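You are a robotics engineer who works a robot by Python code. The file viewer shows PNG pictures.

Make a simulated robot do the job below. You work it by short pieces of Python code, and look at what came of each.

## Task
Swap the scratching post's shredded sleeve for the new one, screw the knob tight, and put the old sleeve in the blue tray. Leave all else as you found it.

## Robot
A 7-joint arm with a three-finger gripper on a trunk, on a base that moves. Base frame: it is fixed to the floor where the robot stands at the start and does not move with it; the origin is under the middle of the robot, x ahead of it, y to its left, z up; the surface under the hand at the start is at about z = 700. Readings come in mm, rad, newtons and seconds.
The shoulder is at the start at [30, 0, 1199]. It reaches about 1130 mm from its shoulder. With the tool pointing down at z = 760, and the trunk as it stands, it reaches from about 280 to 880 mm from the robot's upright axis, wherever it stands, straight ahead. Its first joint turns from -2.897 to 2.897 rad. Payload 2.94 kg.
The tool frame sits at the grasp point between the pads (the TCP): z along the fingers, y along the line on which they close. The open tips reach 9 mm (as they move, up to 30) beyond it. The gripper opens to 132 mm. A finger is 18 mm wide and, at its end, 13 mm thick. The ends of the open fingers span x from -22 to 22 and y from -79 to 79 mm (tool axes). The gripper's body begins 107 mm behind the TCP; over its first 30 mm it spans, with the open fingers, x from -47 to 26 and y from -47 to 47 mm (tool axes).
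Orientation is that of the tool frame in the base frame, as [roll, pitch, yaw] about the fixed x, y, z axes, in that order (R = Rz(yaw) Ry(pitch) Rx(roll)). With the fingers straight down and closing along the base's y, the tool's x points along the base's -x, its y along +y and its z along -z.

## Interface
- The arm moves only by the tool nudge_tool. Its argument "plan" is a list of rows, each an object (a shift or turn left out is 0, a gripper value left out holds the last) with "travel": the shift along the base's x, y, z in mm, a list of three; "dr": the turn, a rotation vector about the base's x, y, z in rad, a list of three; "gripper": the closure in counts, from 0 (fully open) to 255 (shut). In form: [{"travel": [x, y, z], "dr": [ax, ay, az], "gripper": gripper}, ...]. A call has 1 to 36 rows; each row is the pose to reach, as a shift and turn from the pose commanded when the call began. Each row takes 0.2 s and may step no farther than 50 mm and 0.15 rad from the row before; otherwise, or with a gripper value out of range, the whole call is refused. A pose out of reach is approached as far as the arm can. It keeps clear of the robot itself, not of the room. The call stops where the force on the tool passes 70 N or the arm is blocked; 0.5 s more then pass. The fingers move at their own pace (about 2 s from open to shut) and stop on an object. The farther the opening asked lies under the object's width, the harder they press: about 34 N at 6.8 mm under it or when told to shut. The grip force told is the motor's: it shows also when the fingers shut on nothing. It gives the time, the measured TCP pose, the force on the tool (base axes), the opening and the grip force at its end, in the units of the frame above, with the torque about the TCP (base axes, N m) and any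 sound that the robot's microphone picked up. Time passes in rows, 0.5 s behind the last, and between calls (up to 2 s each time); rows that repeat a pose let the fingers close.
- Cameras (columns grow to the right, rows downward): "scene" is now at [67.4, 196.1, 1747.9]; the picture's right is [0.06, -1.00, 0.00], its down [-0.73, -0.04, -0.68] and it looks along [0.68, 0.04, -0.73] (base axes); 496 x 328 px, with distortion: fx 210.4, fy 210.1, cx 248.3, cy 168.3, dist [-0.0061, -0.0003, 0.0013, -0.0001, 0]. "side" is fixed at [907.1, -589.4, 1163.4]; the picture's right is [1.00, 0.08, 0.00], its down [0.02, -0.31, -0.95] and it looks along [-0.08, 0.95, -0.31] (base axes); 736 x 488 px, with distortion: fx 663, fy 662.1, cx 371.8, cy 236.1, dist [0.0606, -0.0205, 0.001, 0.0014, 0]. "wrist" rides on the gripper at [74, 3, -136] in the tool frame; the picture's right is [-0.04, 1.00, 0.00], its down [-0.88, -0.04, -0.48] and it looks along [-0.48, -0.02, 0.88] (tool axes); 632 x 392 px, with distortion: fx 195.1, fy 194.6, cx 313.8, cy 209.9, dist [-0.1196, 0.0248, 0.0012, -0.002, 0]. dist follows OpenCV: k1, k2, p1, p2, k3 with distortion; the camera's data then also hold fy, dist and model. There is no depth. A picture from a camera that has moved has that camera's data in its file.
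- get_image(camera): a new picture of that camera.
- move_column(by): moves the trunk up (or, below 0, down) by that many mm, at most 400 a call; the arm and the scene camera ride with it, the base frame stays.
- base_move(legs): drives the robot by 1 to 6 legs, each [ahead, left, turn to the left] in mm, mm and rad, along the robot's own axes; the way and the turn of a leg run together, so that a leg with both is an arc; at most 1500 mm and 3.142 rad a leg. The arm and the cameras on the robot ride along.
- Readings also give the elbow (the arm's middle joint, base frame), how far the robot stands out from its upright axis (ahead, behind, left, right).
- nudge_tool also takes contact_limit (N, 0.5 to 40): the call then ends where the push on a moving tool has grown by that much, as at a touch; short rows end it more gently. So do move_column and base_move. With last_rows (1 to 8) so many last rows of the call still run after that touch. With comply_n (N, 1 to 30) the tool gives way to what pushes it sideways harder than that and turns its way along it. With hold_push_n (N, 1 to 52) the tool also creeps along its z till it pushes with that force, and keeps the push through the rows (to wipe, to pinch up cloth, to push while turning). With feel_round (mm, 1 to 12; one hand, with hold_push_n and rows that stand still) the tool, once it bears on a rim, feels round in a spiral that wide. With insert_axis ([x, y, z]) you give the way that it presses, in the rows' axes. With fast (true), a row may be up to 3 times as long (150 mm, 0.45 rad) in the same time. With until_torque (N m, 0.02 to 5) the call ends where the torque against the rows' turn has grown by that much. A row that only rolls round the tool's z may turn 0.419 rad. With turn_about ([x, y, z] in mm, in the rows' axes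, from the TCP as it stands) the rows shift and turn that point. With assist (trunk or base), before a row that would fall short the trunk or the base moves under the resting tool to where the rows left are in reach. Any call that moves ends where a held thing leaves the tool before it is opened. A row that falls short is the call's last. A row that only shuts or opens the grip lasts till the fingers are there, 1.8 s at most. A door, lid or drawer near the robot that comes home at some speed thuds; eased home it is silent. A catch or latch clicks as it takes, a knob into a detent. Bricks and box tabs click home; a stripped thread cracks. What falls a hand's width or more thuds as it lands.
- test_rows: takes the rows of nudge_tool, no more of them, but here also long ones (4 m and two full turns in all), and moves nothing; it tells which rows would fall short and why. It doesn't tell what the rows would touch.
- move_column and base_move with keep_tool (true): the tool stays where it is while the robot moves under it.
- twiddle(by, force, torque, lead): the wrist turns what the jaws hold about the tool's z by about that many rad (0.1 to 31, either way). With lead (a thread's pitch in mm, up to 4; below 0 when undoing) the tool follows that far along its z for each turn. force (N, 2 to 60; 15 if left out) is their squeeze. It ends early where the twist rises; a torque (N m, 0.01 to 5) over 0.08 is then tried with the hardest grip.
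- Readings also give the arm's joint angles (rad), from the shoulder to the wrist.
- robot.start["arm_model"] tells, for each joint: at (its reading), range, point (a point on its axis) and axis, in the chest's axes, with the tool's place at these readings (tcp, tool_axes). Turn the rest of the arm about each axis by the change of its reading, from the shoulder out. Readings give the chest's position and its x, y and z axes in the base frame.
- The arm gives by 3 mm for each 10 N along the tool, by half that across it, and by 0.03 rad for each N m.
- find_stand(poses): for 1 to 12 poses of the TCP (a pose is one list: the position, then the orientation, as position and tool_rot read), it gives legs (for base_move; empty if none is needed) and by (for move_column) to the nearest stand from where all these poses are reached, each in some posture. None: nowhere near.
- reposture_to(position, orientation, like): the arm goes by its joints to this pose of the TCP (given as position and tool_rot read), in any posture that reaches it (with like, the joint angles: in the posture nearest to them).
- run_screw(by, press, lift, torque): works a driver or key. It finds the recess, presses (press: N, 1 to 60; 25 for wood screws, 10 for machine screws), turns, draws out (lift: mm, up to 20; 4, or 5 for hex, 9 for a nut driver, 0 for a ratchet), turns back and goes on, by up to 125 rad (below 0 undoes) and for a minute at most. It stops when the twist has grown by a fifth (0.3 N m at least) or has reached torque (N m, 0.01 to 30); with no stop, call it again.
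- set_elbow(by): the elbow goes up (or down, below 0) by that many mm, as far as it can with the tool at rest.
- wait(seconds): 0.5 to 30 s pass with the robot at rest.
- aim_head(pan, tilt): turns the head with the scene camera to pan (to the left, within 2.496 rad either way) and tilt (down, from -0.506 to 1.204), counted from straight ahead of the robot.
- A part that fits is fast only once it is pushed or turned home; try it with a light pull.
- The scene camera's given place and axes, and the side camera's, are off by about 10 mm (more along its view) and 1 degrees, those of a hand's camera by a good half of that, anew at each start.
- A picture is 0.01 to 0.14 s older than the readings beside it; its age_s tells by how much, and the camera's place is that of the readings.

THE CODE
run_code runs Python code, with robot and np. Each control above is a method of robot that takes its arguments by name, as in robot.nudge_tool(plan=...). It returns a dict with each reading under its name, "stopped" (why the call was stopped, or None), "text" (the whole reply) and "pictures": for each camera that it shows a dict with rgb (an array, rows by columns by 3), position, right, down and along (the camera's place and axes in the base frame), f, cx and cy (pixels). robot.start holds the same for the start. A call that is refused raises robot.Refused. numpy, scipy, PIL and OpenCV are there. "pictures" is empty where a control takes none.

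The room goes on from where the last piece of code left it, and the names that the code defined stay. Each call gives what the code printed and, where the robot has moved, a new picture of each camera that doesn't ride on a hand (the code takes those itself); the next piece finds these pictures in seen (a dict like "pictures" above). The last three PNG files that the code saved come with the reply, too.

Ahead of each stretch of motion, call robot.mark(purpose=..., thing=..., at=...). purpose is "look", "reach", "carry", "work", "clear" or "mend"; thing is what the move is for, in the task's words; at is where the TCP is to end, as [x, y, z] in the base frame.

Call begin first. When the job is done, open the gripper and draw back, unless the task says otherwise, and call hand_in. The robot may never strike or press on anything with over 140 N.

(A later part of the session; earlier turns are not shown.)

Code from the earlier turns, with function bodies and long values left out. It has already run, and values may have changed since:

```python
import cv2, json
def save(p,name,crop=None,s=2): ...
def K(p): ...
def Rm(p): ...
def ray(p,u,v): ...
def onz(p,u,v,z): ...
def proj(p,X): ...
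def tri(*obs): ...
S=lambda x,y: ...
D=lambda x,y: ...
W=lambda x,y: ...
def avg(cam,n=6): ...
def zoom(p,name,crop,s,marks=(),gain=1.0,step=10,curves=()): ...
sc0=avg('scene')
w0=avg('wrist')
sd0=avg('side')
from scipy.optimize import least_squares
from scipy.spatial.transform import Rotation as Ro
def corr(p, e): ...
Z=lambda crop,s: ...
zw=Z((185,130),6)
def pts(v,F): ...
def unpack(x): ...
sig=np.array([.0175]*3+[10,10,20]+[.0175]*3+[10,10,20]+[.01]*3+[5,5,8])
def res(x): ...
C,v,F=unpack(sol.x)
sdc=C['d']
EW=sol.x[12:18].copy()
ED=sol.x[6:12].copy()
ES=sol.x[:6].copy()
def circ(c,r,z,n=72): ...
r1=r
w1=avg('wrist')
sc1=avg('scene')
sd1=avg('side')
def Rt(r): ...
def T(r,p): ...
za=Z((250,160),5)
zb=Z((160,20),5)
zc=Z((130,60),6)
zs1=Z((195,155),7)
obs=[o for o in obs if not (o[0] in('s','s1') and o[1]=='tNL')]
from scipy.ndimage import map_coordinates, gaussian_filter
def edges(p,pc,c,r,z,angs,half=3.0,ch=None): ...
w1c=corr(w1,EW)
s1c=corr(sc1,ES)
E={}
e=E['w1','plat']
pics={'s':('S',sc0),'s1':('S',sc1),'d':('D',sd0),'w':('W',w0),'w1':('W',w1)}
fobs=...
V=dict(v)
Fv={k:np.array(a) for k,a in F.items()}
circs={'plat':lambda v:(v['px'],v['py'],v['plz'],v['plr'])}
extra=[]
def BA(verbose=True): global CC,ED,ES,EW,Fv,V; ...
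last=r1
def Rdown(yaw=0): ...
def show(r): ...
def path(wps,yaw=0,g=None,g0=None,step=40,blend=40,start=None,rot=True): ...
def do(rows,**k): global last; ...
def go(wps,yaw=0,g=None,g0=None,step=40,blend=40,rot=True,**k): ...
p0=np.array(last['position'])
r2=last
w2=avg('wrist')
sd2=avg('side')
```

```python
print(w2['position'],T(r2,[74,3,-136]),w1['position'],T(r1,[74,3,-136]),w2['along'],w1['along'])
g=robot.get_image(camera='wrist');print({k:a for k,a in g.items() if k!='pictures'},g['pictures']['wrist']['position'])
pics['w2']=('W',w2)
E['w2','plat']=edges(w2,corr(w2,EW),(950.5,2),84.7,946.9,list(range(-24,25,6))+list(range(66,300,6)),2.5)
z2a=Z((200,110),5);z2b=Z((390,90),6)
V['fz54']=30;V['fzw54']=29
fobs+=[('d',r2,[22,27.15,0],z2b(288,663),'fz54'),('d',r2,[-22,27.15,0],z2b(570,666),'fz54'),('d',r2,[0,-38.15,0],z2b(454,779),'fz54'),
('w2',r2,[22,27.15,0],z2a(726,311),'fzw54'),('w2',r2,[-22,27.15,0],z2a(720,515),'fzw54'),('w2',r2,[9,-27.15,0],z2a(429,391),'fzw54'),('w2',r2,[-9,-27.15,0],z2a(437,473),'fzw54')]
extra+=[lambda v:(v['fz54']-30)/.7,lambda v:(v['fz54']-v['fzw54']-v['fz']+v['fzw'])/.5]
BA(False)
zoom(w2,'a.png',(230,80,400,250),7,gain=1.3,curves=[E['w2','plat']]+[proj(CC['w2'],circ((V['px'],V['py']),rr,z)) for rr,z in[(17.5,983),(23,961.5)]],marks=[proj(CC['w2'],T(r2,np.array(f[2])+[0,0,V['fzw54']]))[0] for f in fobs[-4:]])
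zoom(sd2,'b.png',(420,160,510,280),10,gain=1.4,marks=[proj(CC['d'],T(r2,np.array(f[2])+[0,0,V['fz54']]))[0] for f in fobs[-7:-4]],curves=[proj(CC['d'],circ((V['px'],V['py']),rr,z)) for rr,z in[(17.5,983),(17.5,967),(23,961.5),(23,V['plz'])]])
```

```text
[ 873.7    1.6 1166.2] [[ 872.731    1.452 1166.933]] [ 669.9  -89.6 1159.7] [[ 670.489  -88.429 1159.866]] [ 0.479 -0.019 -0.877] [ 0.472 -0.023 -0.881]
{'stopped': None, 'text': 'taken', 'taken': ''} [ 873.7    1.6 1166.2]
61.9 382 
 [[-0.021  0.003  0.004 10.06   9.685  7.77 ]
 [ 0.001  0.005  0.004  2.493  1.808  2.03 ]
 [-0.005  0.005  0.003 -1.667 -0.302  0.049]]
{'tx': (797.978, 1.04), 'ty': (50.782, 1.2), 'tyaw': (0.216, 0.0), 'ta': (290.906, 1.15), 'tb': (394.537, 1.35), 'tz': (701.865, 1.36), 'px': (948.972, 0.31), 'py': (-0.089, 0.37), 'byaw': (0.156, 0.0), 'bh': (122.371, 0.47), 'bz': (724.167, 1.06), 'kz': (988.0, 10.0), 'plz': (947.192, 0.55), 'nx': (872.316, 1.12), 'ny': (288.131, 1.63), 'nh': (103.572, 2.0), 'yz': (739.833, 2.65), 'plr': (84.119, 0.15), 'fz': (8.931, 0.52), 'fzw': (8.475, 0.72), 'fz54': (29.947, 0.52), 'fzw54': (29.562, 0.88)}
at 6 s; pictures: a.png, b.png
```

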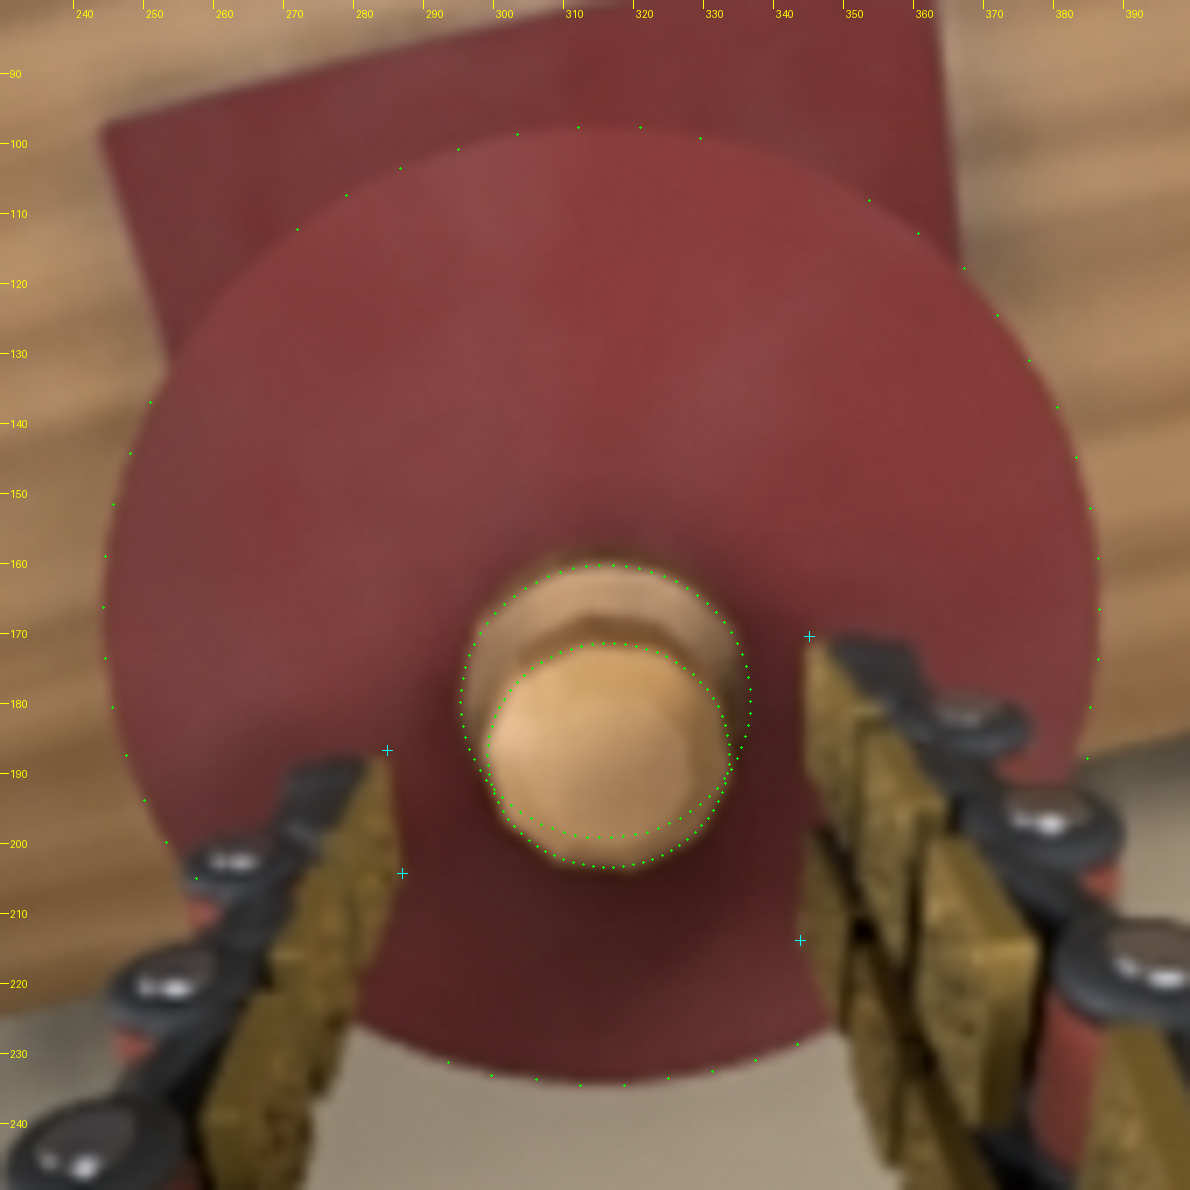

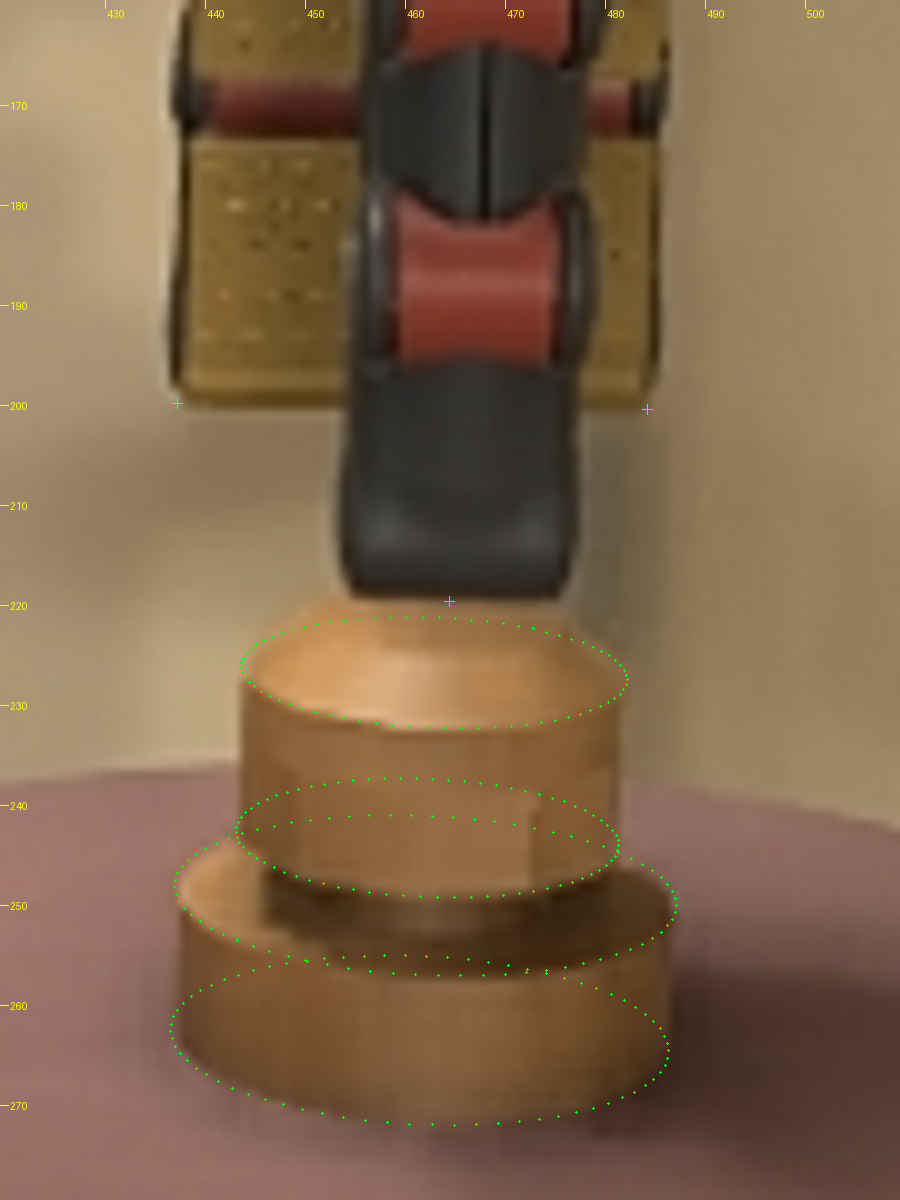

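```python
PX,PY=949.0,-0.1
robot.mark(purpose='reach',thing='knob',at=[PX,PY,995.5])
go([[PX,PY,995.5]],g=168,step=15)
r3=last;w3=avg('wrist',3);sd3=avg('side',3)
zoom(w3,'a.png',(240,140,400,280),7,gain=1.3)
zoom(sd3,'b.png',(420,170,510,290),9,gain=1.4)
if np.linalg.norm(np.array(last['position'])-[PX,PY,995.5])<1.6 and np.linalg.norm(last['ft_force'])<2:
    robot.mark(purpose='work',thing='knob',at=[PX,PY,996])
    last=robot.twiddle(by=-1.5,force=25,torque=0.8,lead=-1.5);print(last['text'])
    zoom(avg('side',3),'c.png',(420,170,510,290),9,gain=1.4)
```

```text
t 6.8 pos [950.8, -1.0, 996.5] rot [-3.139, -0.005, -3.134] F [-0.6, 0.0, -0.3] T [0.03, -0.04, 0.0] open 44.6 gf 0.2 stop None
  > joints allow a turn about the tool's z of: [2.967, -2.967]
at 7 s; pictures: scene, side, a.png, b.png
```

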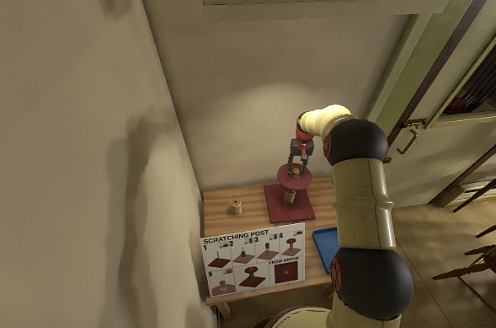

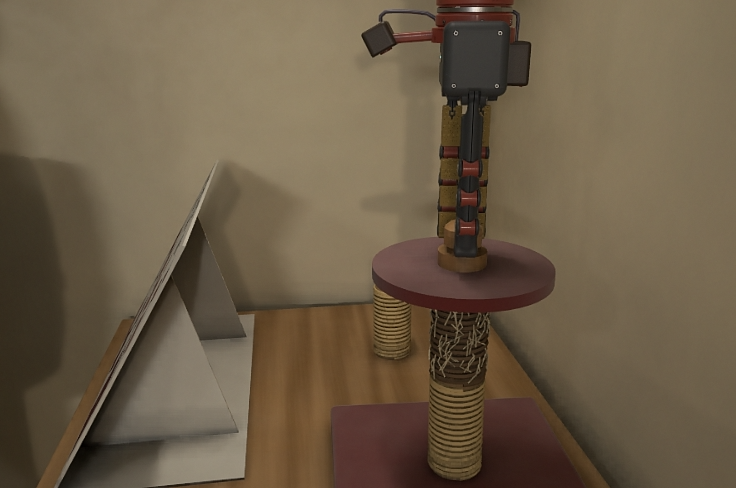

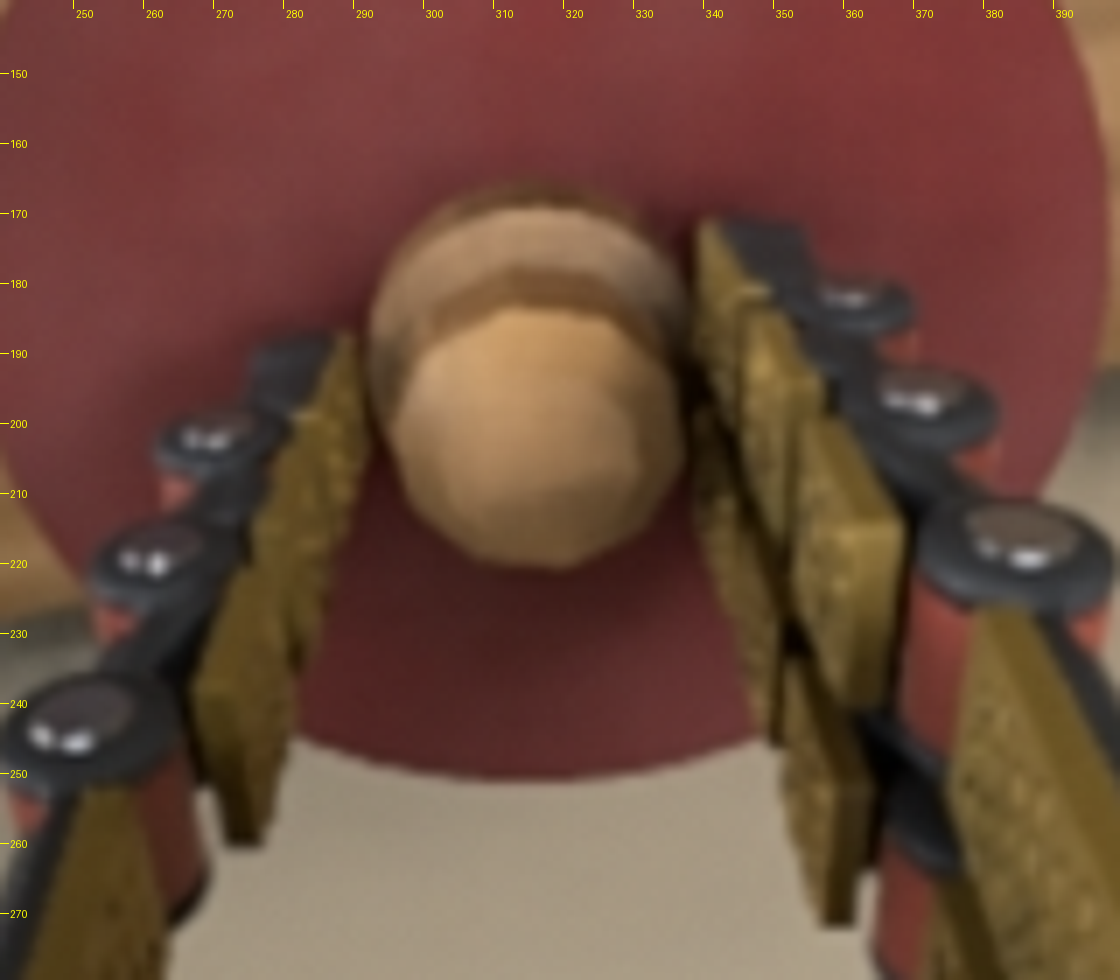

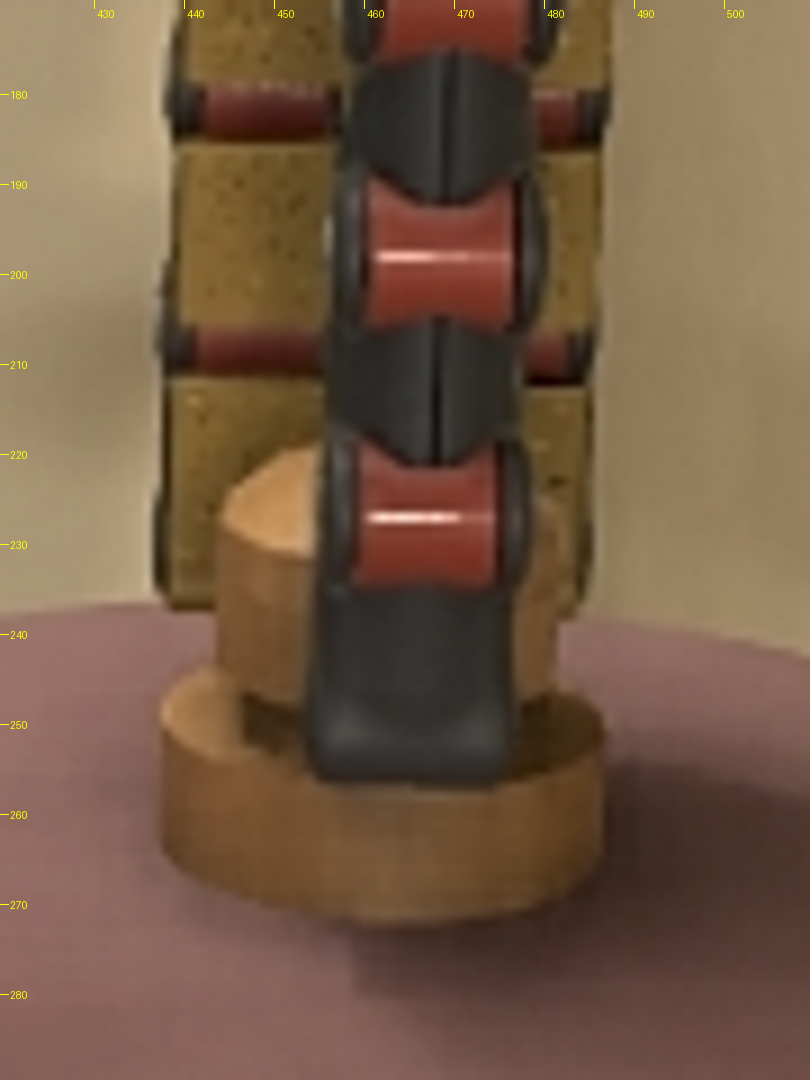

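```python
print(w3['position'],w3['along'],w3['right'],w0['right'],w1['right'],w2['right'])
robot.mark(purpose='work',thing='knob',at=[950,0,996])
last=robot.twiddle(by=-3.0,force=25,torque=0.8,lead=-1.5);print(last['text'])
sd4=avg('side',3);w4=avg('wrist',3)
zoom(sd4,'b.png',(420,170,510,290),9,gain=1.4)
zoom(w4,'a.png',(240,140,400,280),7,gain=1.3)
```

```text
[ 876.3    2.  1130.7] [ 0.471 -0.019 -0.882] [ 0.037  0.999 -0.002] [ 0.044  0.999 -0.001] [ 0.046  0.999 -0.002] [0.045 0.999 0.003]
time: 18.7
position: [949.3, 0.0, 997.4]
tool_rot: [-3.134, -0.007, -2.23]
ft_force: [0.8, 1.3, 0.2]
mean force: [0.86, -0.07, -1.55]
wrist_torque: [0.04, -0.01, 0.01]
opening: 51.7
grasp_force: 0.0
joint angles: [-0.003, 0.632, 0.342, 1.196, -0.012, 0.965, -0.902]
elbow: [577.8, 0.4, 1467.1]
trunk travel left (down, up): [-262.0, 278.0]
robot x, y, heading: [210.2, -0.4, 0.001]
stands out: [795.0, 285.0, 278.0, 270.0]
chest position: [214.2, 1.6, 1197.3]
chest axes: [[1.0, -0.0018, -0.0062], [0.0018, 1.0, -0.001], [0.0062, 0.001, 1.0]]
head pan, tilt: [0.061, 0.815]
fingers rolled: -3.002
strokes: 3
at 19 s; pictures: scene, side, b.png, a.png
```

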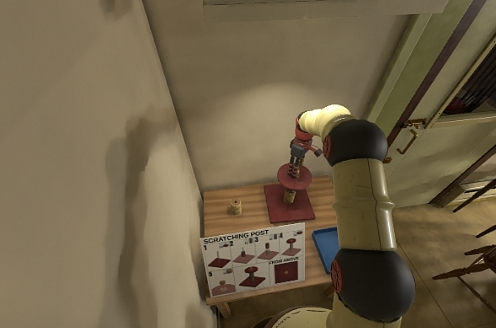

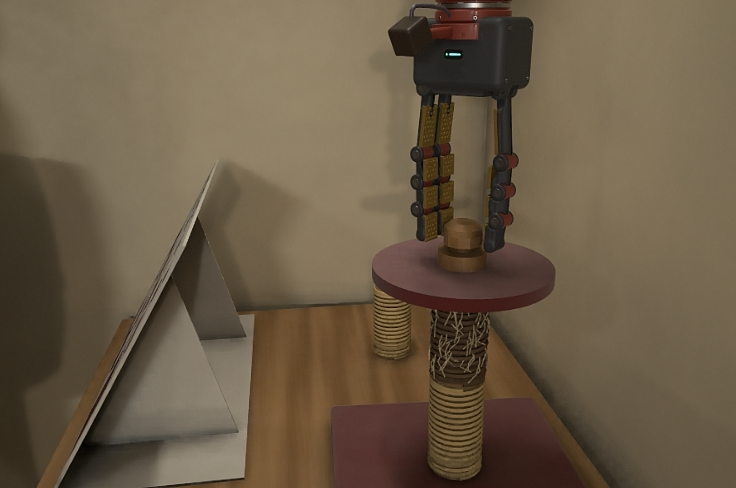

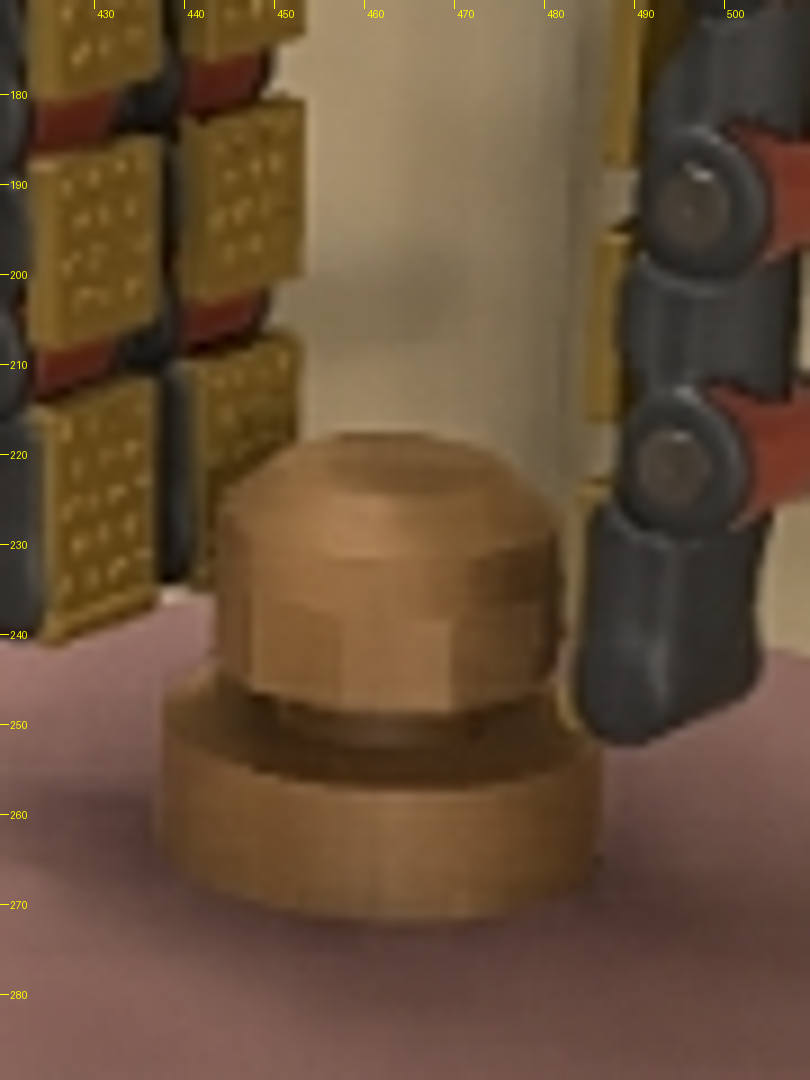

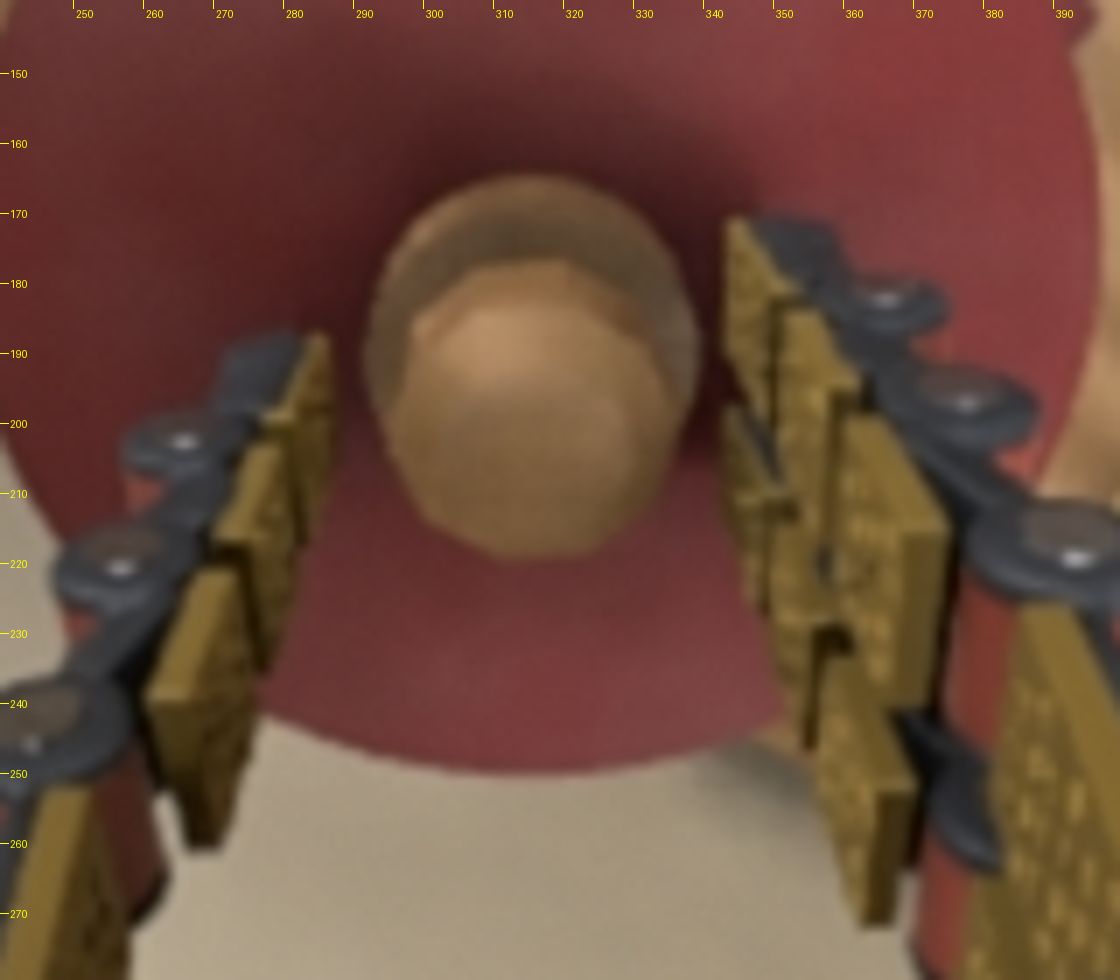

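```python
for p in (sd0,sd1,sd4):
    print(np.asarray(p['rgb'])[213:222,459:466,2].mean(1).round(1))
def ktop(p,lo=195,hi=225):
    a=np.asarray(p['rgb'],float)[lo:hi,459:466,2].mean(1);g=-np.diff(a);i=g.argmax();ww=np.clip(g[i-1:i+2],0,None)
    return lo+.5+(np.arange(i-1,i+2)@ww)/ww.sum()
print([ktop(p) for p in (sd0,sd1,sd4)])
```

```text
[68.3 68.6 69.  68.9 63.6 65.8 89.4 79.  77.5]
[69.4 69.8 70.2 69.  64.1 66.5 89.4 78.9 77.4]
[68.2 68.8 69.5 70.5 74.2 34.1 38.7 39.9 36.2]
[np.float64(219.62072434607646), np.float64(219.62648221343875), np.float64(217.5)]
at 19 s; pictures: none, as the robot has not moved
```

```python
r4=last
Rtc=Rt(robot.start).T@Rm(w0).T
for a in (Rt(r3),Rt(r4),Rm(w3).T@Rtc.T,Rm(w4).T@Rtc.T,Rt(r2),Rm(w2).T@Rtc.T,Rt(r1),Rm(w1).T@Rtc.T): print(a[:,2].round(4))
def yaw_of(r): return (r['tool_rot'][2])%(2*np.pi)-np.pi
def ramp(total,vmax=0.40):
    n=int(np.ceil(abs(total)/vmax+1.0))
    s=np.ones(n);s[0]=s[-1]=.5
    return np.cumsum(s)/s.sum()
def roll_rows(by,dz=0,g=None,a0=0,z0=0,vmax=.40,xy=(0,0)):
    rows=[]
    for u in ramp(by,vmax):
        row={'travel':[xy[0]*u,xy[1]*u,float(z0+dz*u)],'dr':[0,0,float(a0+by*u)]}
        if g is not None: row['gripper']=g
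        rows.append(row)
    return rows
back=-2.8-yaw_of(last)
rows=roll_rows(back,0,172)
rows+=[dict(rows[-1],gripper=199)]
print(robot.test_rows(plan=rows)['text'])
robot.mark(purpose='work',thing='knob',at=[950,0,999])
do(rows);print(last['joint angles'])
if last['stopped'] is None and np.linalg.norm(last['ft_force'])<10:
    do(roll_rows(5.6,2.2),until_torque=0.5);print(last['joint angles'])
zoom(avg('side',3),'b.png',(420,170,510,290),9,gain=1.4)
zoom(avg('wrist',3),'a.png',(240,140,400,280),7,gain=1.3)
```

```text
[-0.005 -0.003 -1.   ]
[ 0.002 -0.01  -1.   ]
[-0.006 -0.002 -1.   ]
[ 0.001 -0.012 -1.   ]
[ 0.005  0.002 -1.   ]
[ 0.003  0.003 -1.   ]
[-0.005 -0.001 -1.   ]
[-0.006 -0.002 -1.   ]
every row is in reach
t 22.6 pos [949.6, 0.7, 997.4] rot [-3.139, -0.006, 0.343] F [-0.3, -0.1, 0.2] T [0.01, 0.01, 0.0] open 35.1 gf 20.1 stop None
  > joints allow a turn about the tool's z of: [0.175, -5.76]
[0.002, 0.627, 0.354, 1.189, 0.007, 0.962, 2.793]
t 26.0 pos [950.9, 0.3, 999.1] rot [-3.141, -0.002, -0.34] F [0.8, -1.3, -3.4] T [-0.19, 0.04, -0.01] open 35.1 gf 19.4 stop None
  > joints allow a turn about the tool's z of: [5.76, -0.175]
[0.0, 0.616, 0.368, 1.183, 0.003, 0.965, -2.805]
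at 26 s; pictures: scene, side, b.png, a.png
```

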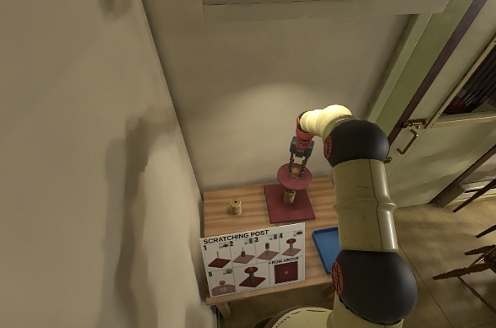

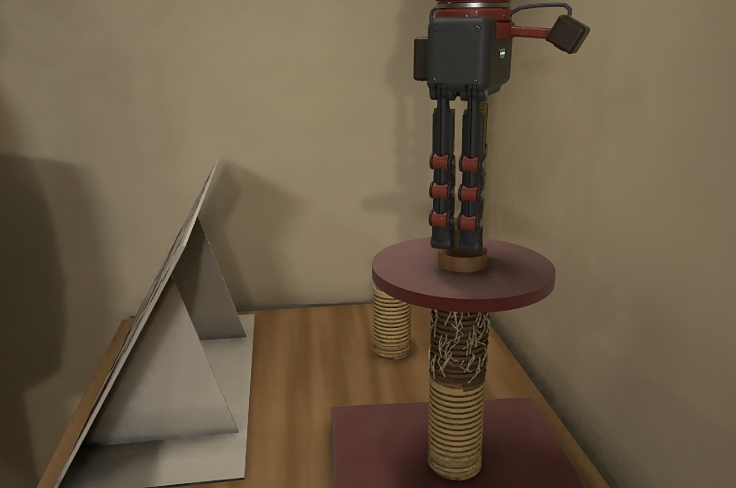

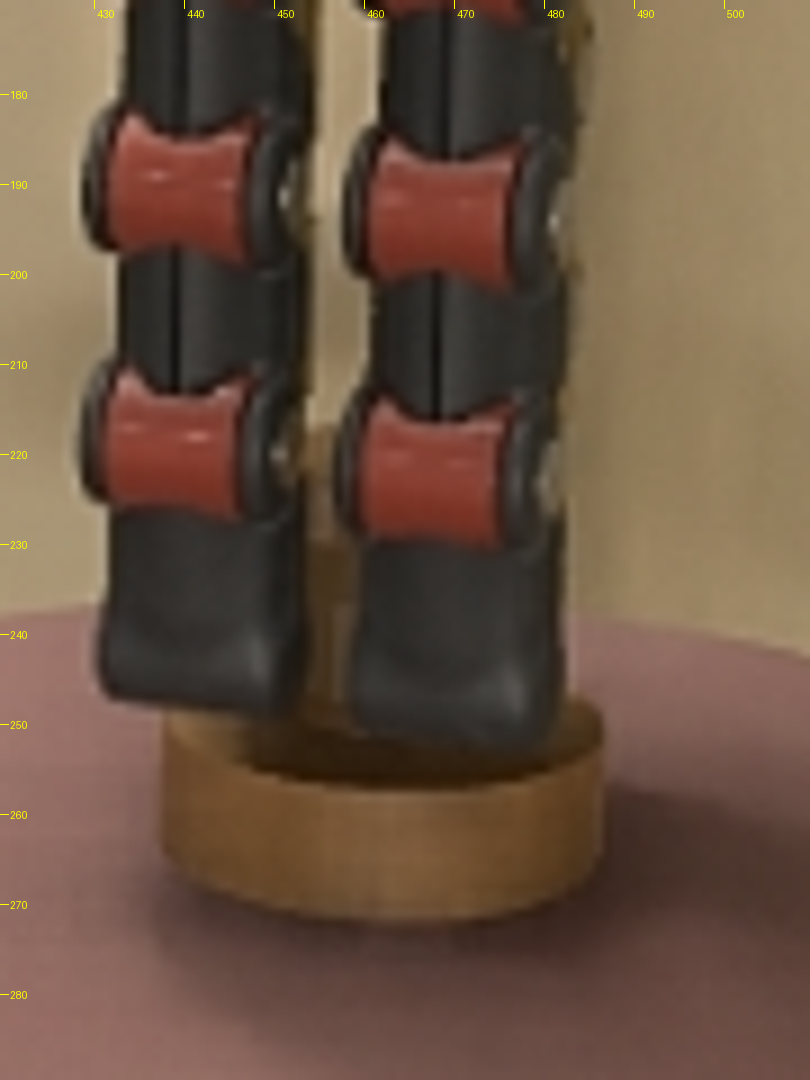

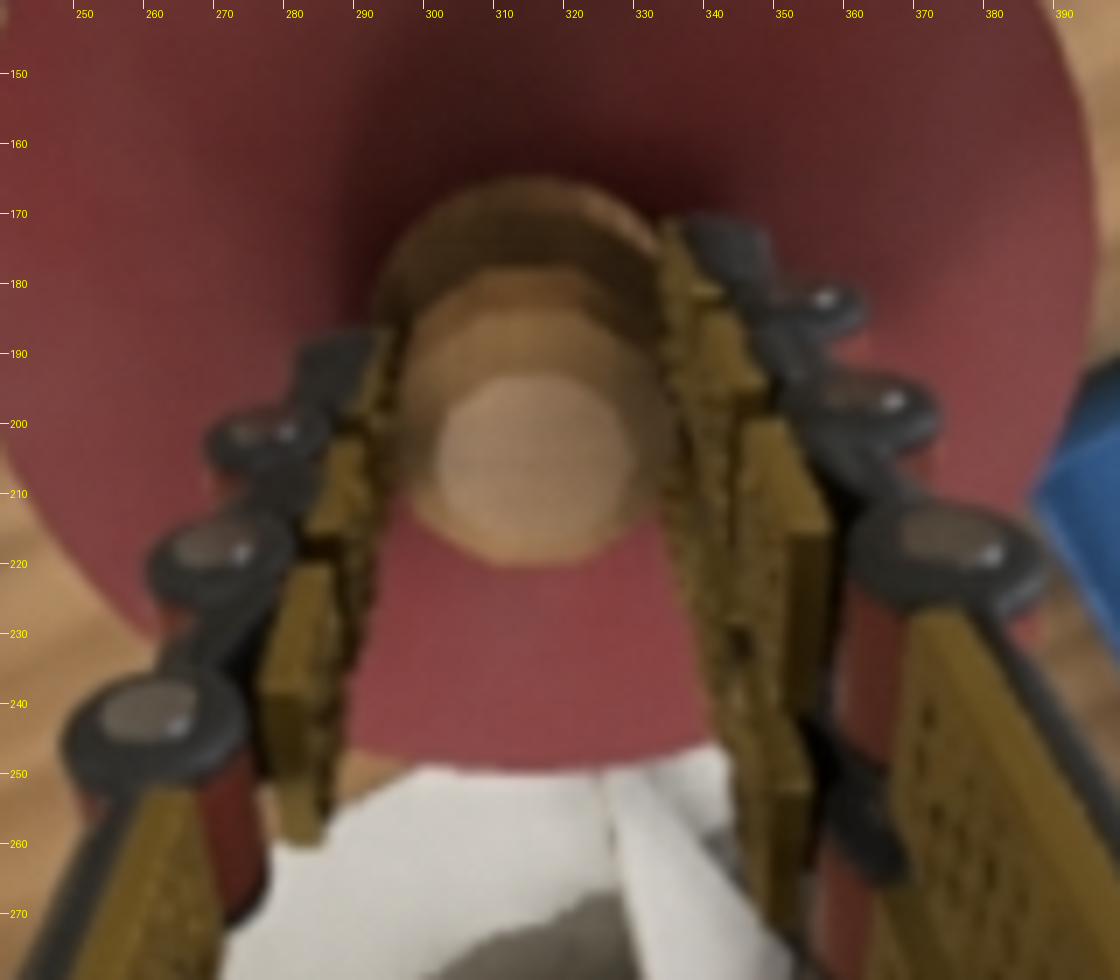

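```python
turned=8.6
for i in range(4):
    rows=[{'gripper':170}]+roll_rows(-5.6,-0.9,170);rows+=[dict(rows[-1],gripper=199)]
    do(rows)
    if last['stopped'] or np.linalg.norm(last['ft_force'])>10 or not 33<last['opening']<37: break
    do(roll_rows(5.6,2.2),until_torque=0.5);turned+=5.6
    if last['stopped'] or last['ft_force'][2]>-1.5: break
print(turned)
zoom(avg('side',3),'b.png',(420,170,510,290),9,gain=1.4)
zoom(avg('wrist',3),'a.png',(240,140,400,280),7,gain=1.3)
```

```text
t 32.9 pos [949.8, -0.3, 999.4] rot [-3.133, 0.0, 0.341] F [-0.9, 0.6, 2.4] T [0.06, 0.02, -0.03] open 35.2 gf 25.9 stop None
  > joints allow a turn about the tool's z of: [0.175, -5.76]
t 36.2 pos [950.4, -1.3, 999.7] rot [-3.133, 0.0, -0.344] F [-1.9, -2.2, -4.3] T [0.01, 0.03, -0.02] open 35.2 gf 20.3 stop None
  > joints allow a turn about the tool's z of: [5.76, -0.175]
t 42.2 pos [950.9, 1.2, 999.5] rot [-3.134, -0.003, 0.341] F [2.3, -0.1, -0.2] T [0.05, -0.06, 0.05] open 35.2 gf 26.2 stop None
  > joints allow a turn about the tool's z of: [0.175, -5.76]
t 45.6 pos [950.3, 1.0, 1001.2] rot [-3.135, -0.006, -0.341] F [2.9, -2.6, -2.5] T [0.01, 0.03, -0.03] open 35.2 gf 20.3 stop None
  > joints allow a turn about the tool's z of: [5.76, -0.175]
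t 52.0 pos [950.0, 1.3, 1001.2] rot [-3.13, -0.005, 0.343] F [-0.7, 0.4, -0.8] T [0.04, -0.01, 0.05] open 35.2 gf 25.6 stop None
  > joints allow a turn about the tool's z of: [0.175, -5.76]
t 55.5 pos [950.3, -0.4, 1004.2] rot [-3.13, -0.005, -0.34] F [0.1, 0.2, -0.9] T [0.02, 0.01, 0.01] open 35.2 gf 20.3 stop None
  > joints allow a turn about the tool's z of: [5.76, -0.175]
25.4
at 55 s; pictures: scene, side, b.png, a.png
```

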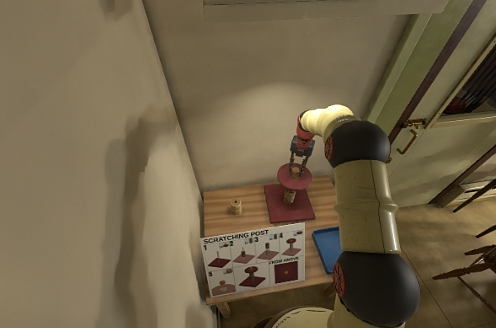

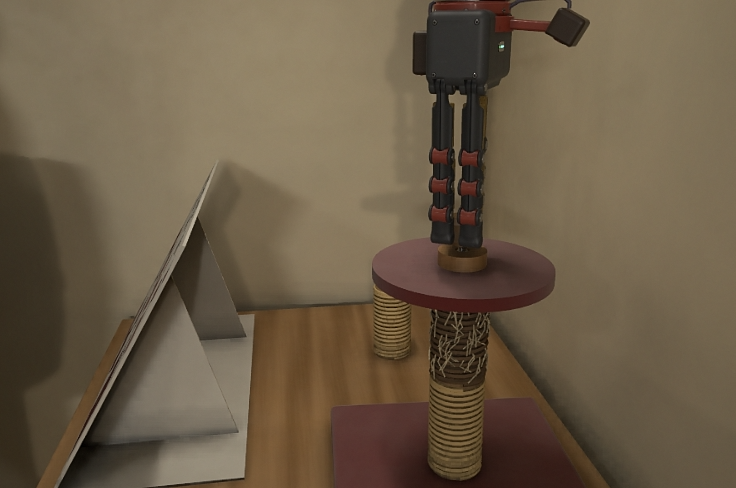

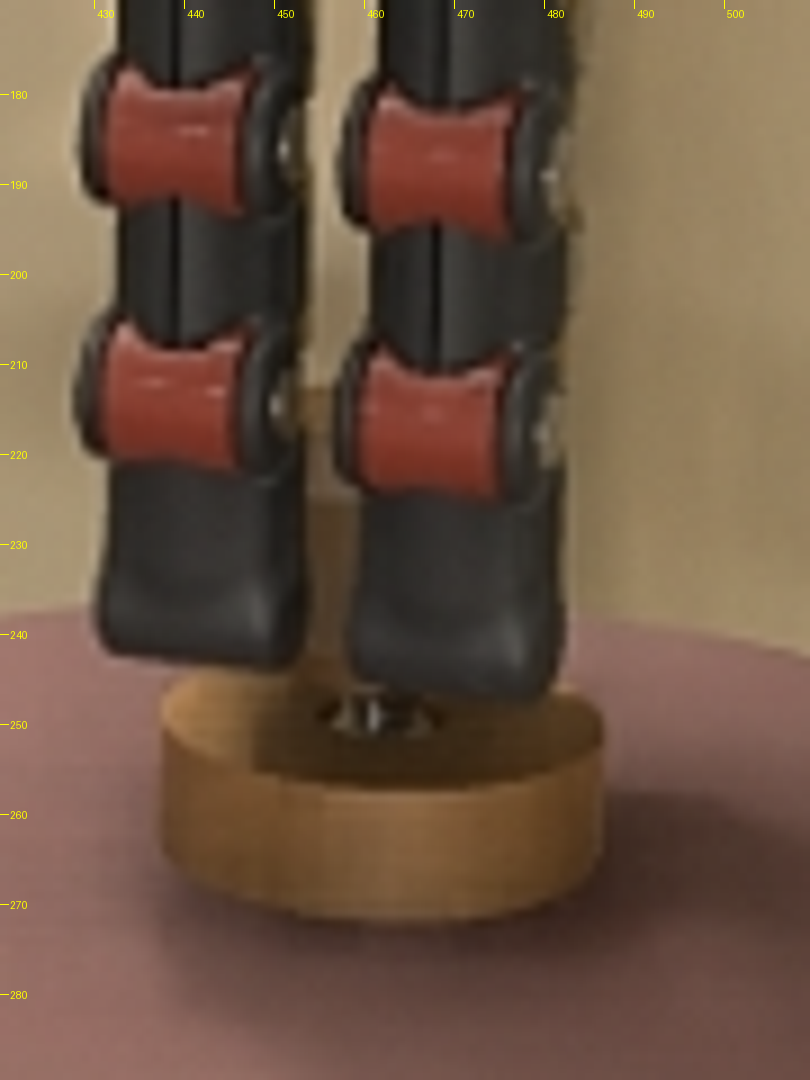

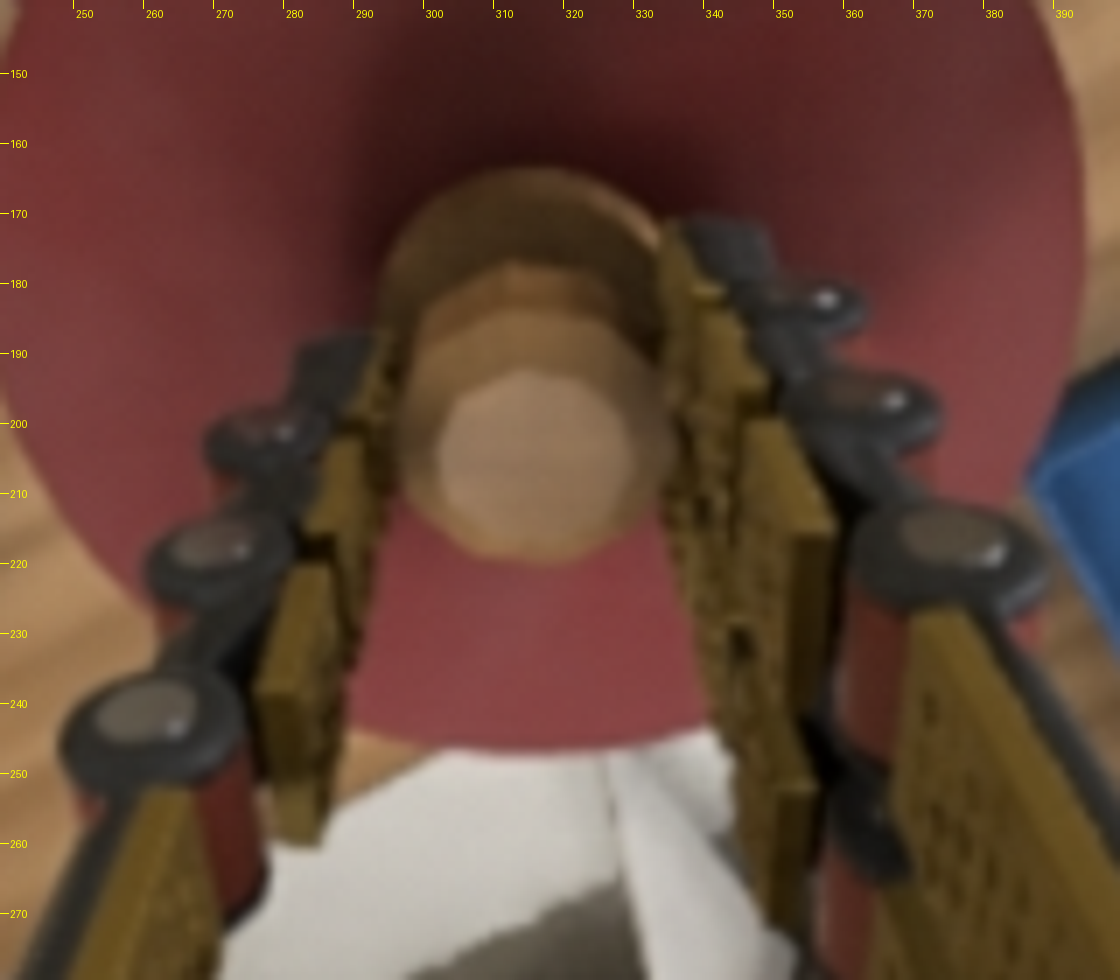

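```python
PX,PY=950.2,0.3
rK=last;wK=avg('wrist');sdK=avg('side')
robot.mark(purpose='carry',thing='knob',at=[850,-225,738])
do([{'travel':[0,0,z]} for z in (2,6,11,16,21)],contact_limit=4)
zoom(avg('side',4),'b.png',(420,170,510,290),9,gain=1.6)
```

```text
t 56.8 pos [949.8, -0.1, 1026.0] rot [-3.132, -0.005, -0.342] F [-0.2, -0.7, -0.7] T [0.0, 0.02, -0.01] open 35.2 gf 20.4 stop None
  > joints allow a turn about the tool's z of: [5.76, -0.175]
at 57 s; pictures: scene, side, b.png
```

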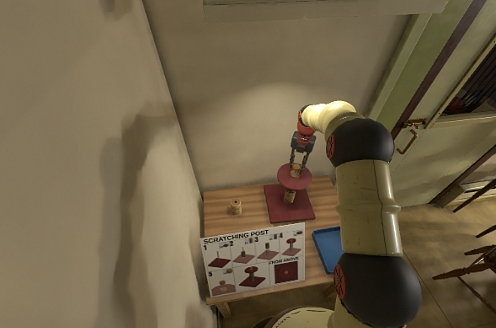

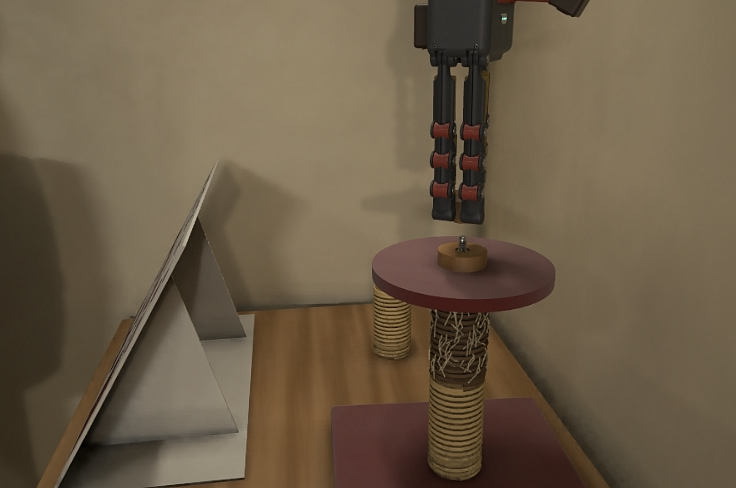

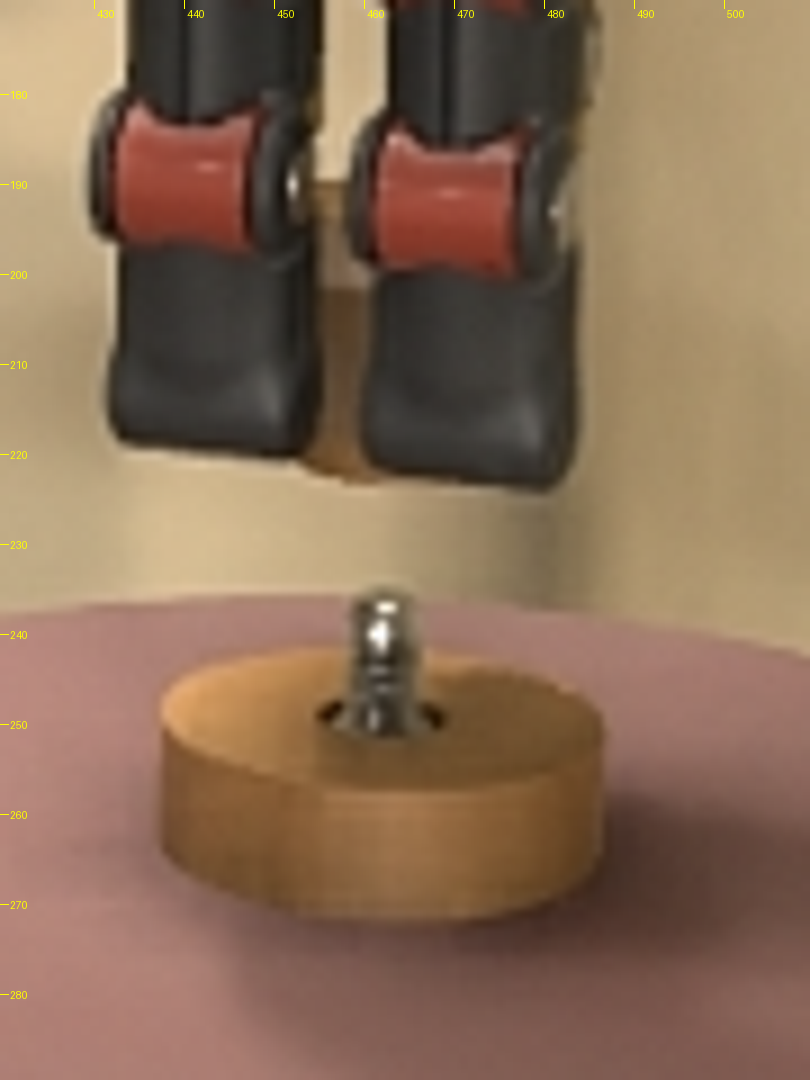

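```python
sdRod=avg('side')
KP=np.array([852,-222.]);KYAW=1.79
go([[*KP,1020],[*KP,750]],yaw=KYAW,blend=90,step=45)
def touch(dz,lim=3,st=3):
    n=int(np.ceil(abs(dz)/st));return do([{'travel':[0,0,dz*(i+1)/n]} for i in range(n)],contact_limit=lim)
if last['stopped'] is None:
    touch(-20,2.5,2.5)
zoom(avg('wrist',3),'a.png',(0,0,632,392),2,gain=1.3,step=50)
```

```text
t 61.2 pos [850.9, -220.2, 749.9] rot [3.134, -0.001, -1.355] F [0.4, 0.7, -0.2] T [0.03, -0.01, -0.04] open 35.2 gf 20.4 stop None
  > joints allow a turn about the tool's z of: [5.061, -0.873]
t 63.1 pos [853.0, -221.4, 736.1] rot [3.134, -0.001, -1.355] F [0.2, -0.6, 0.5] T [0.02, -0.03, 0.0] open 35.2 gf 20.3 stop stopped in row 7: the force on the tool changed by as much as was asked; the commanded pose now lies on the row's line, as far along as the tool got
  > joints allow a turn about the tool's z of: [5.061, -0.873]
  > stopped in row 7: the force on the tool changed by as much as was asked; the commanded pose now lies on the row's line, as far along as the tool got
at 63 s; pictures: scene, side, a.png
```

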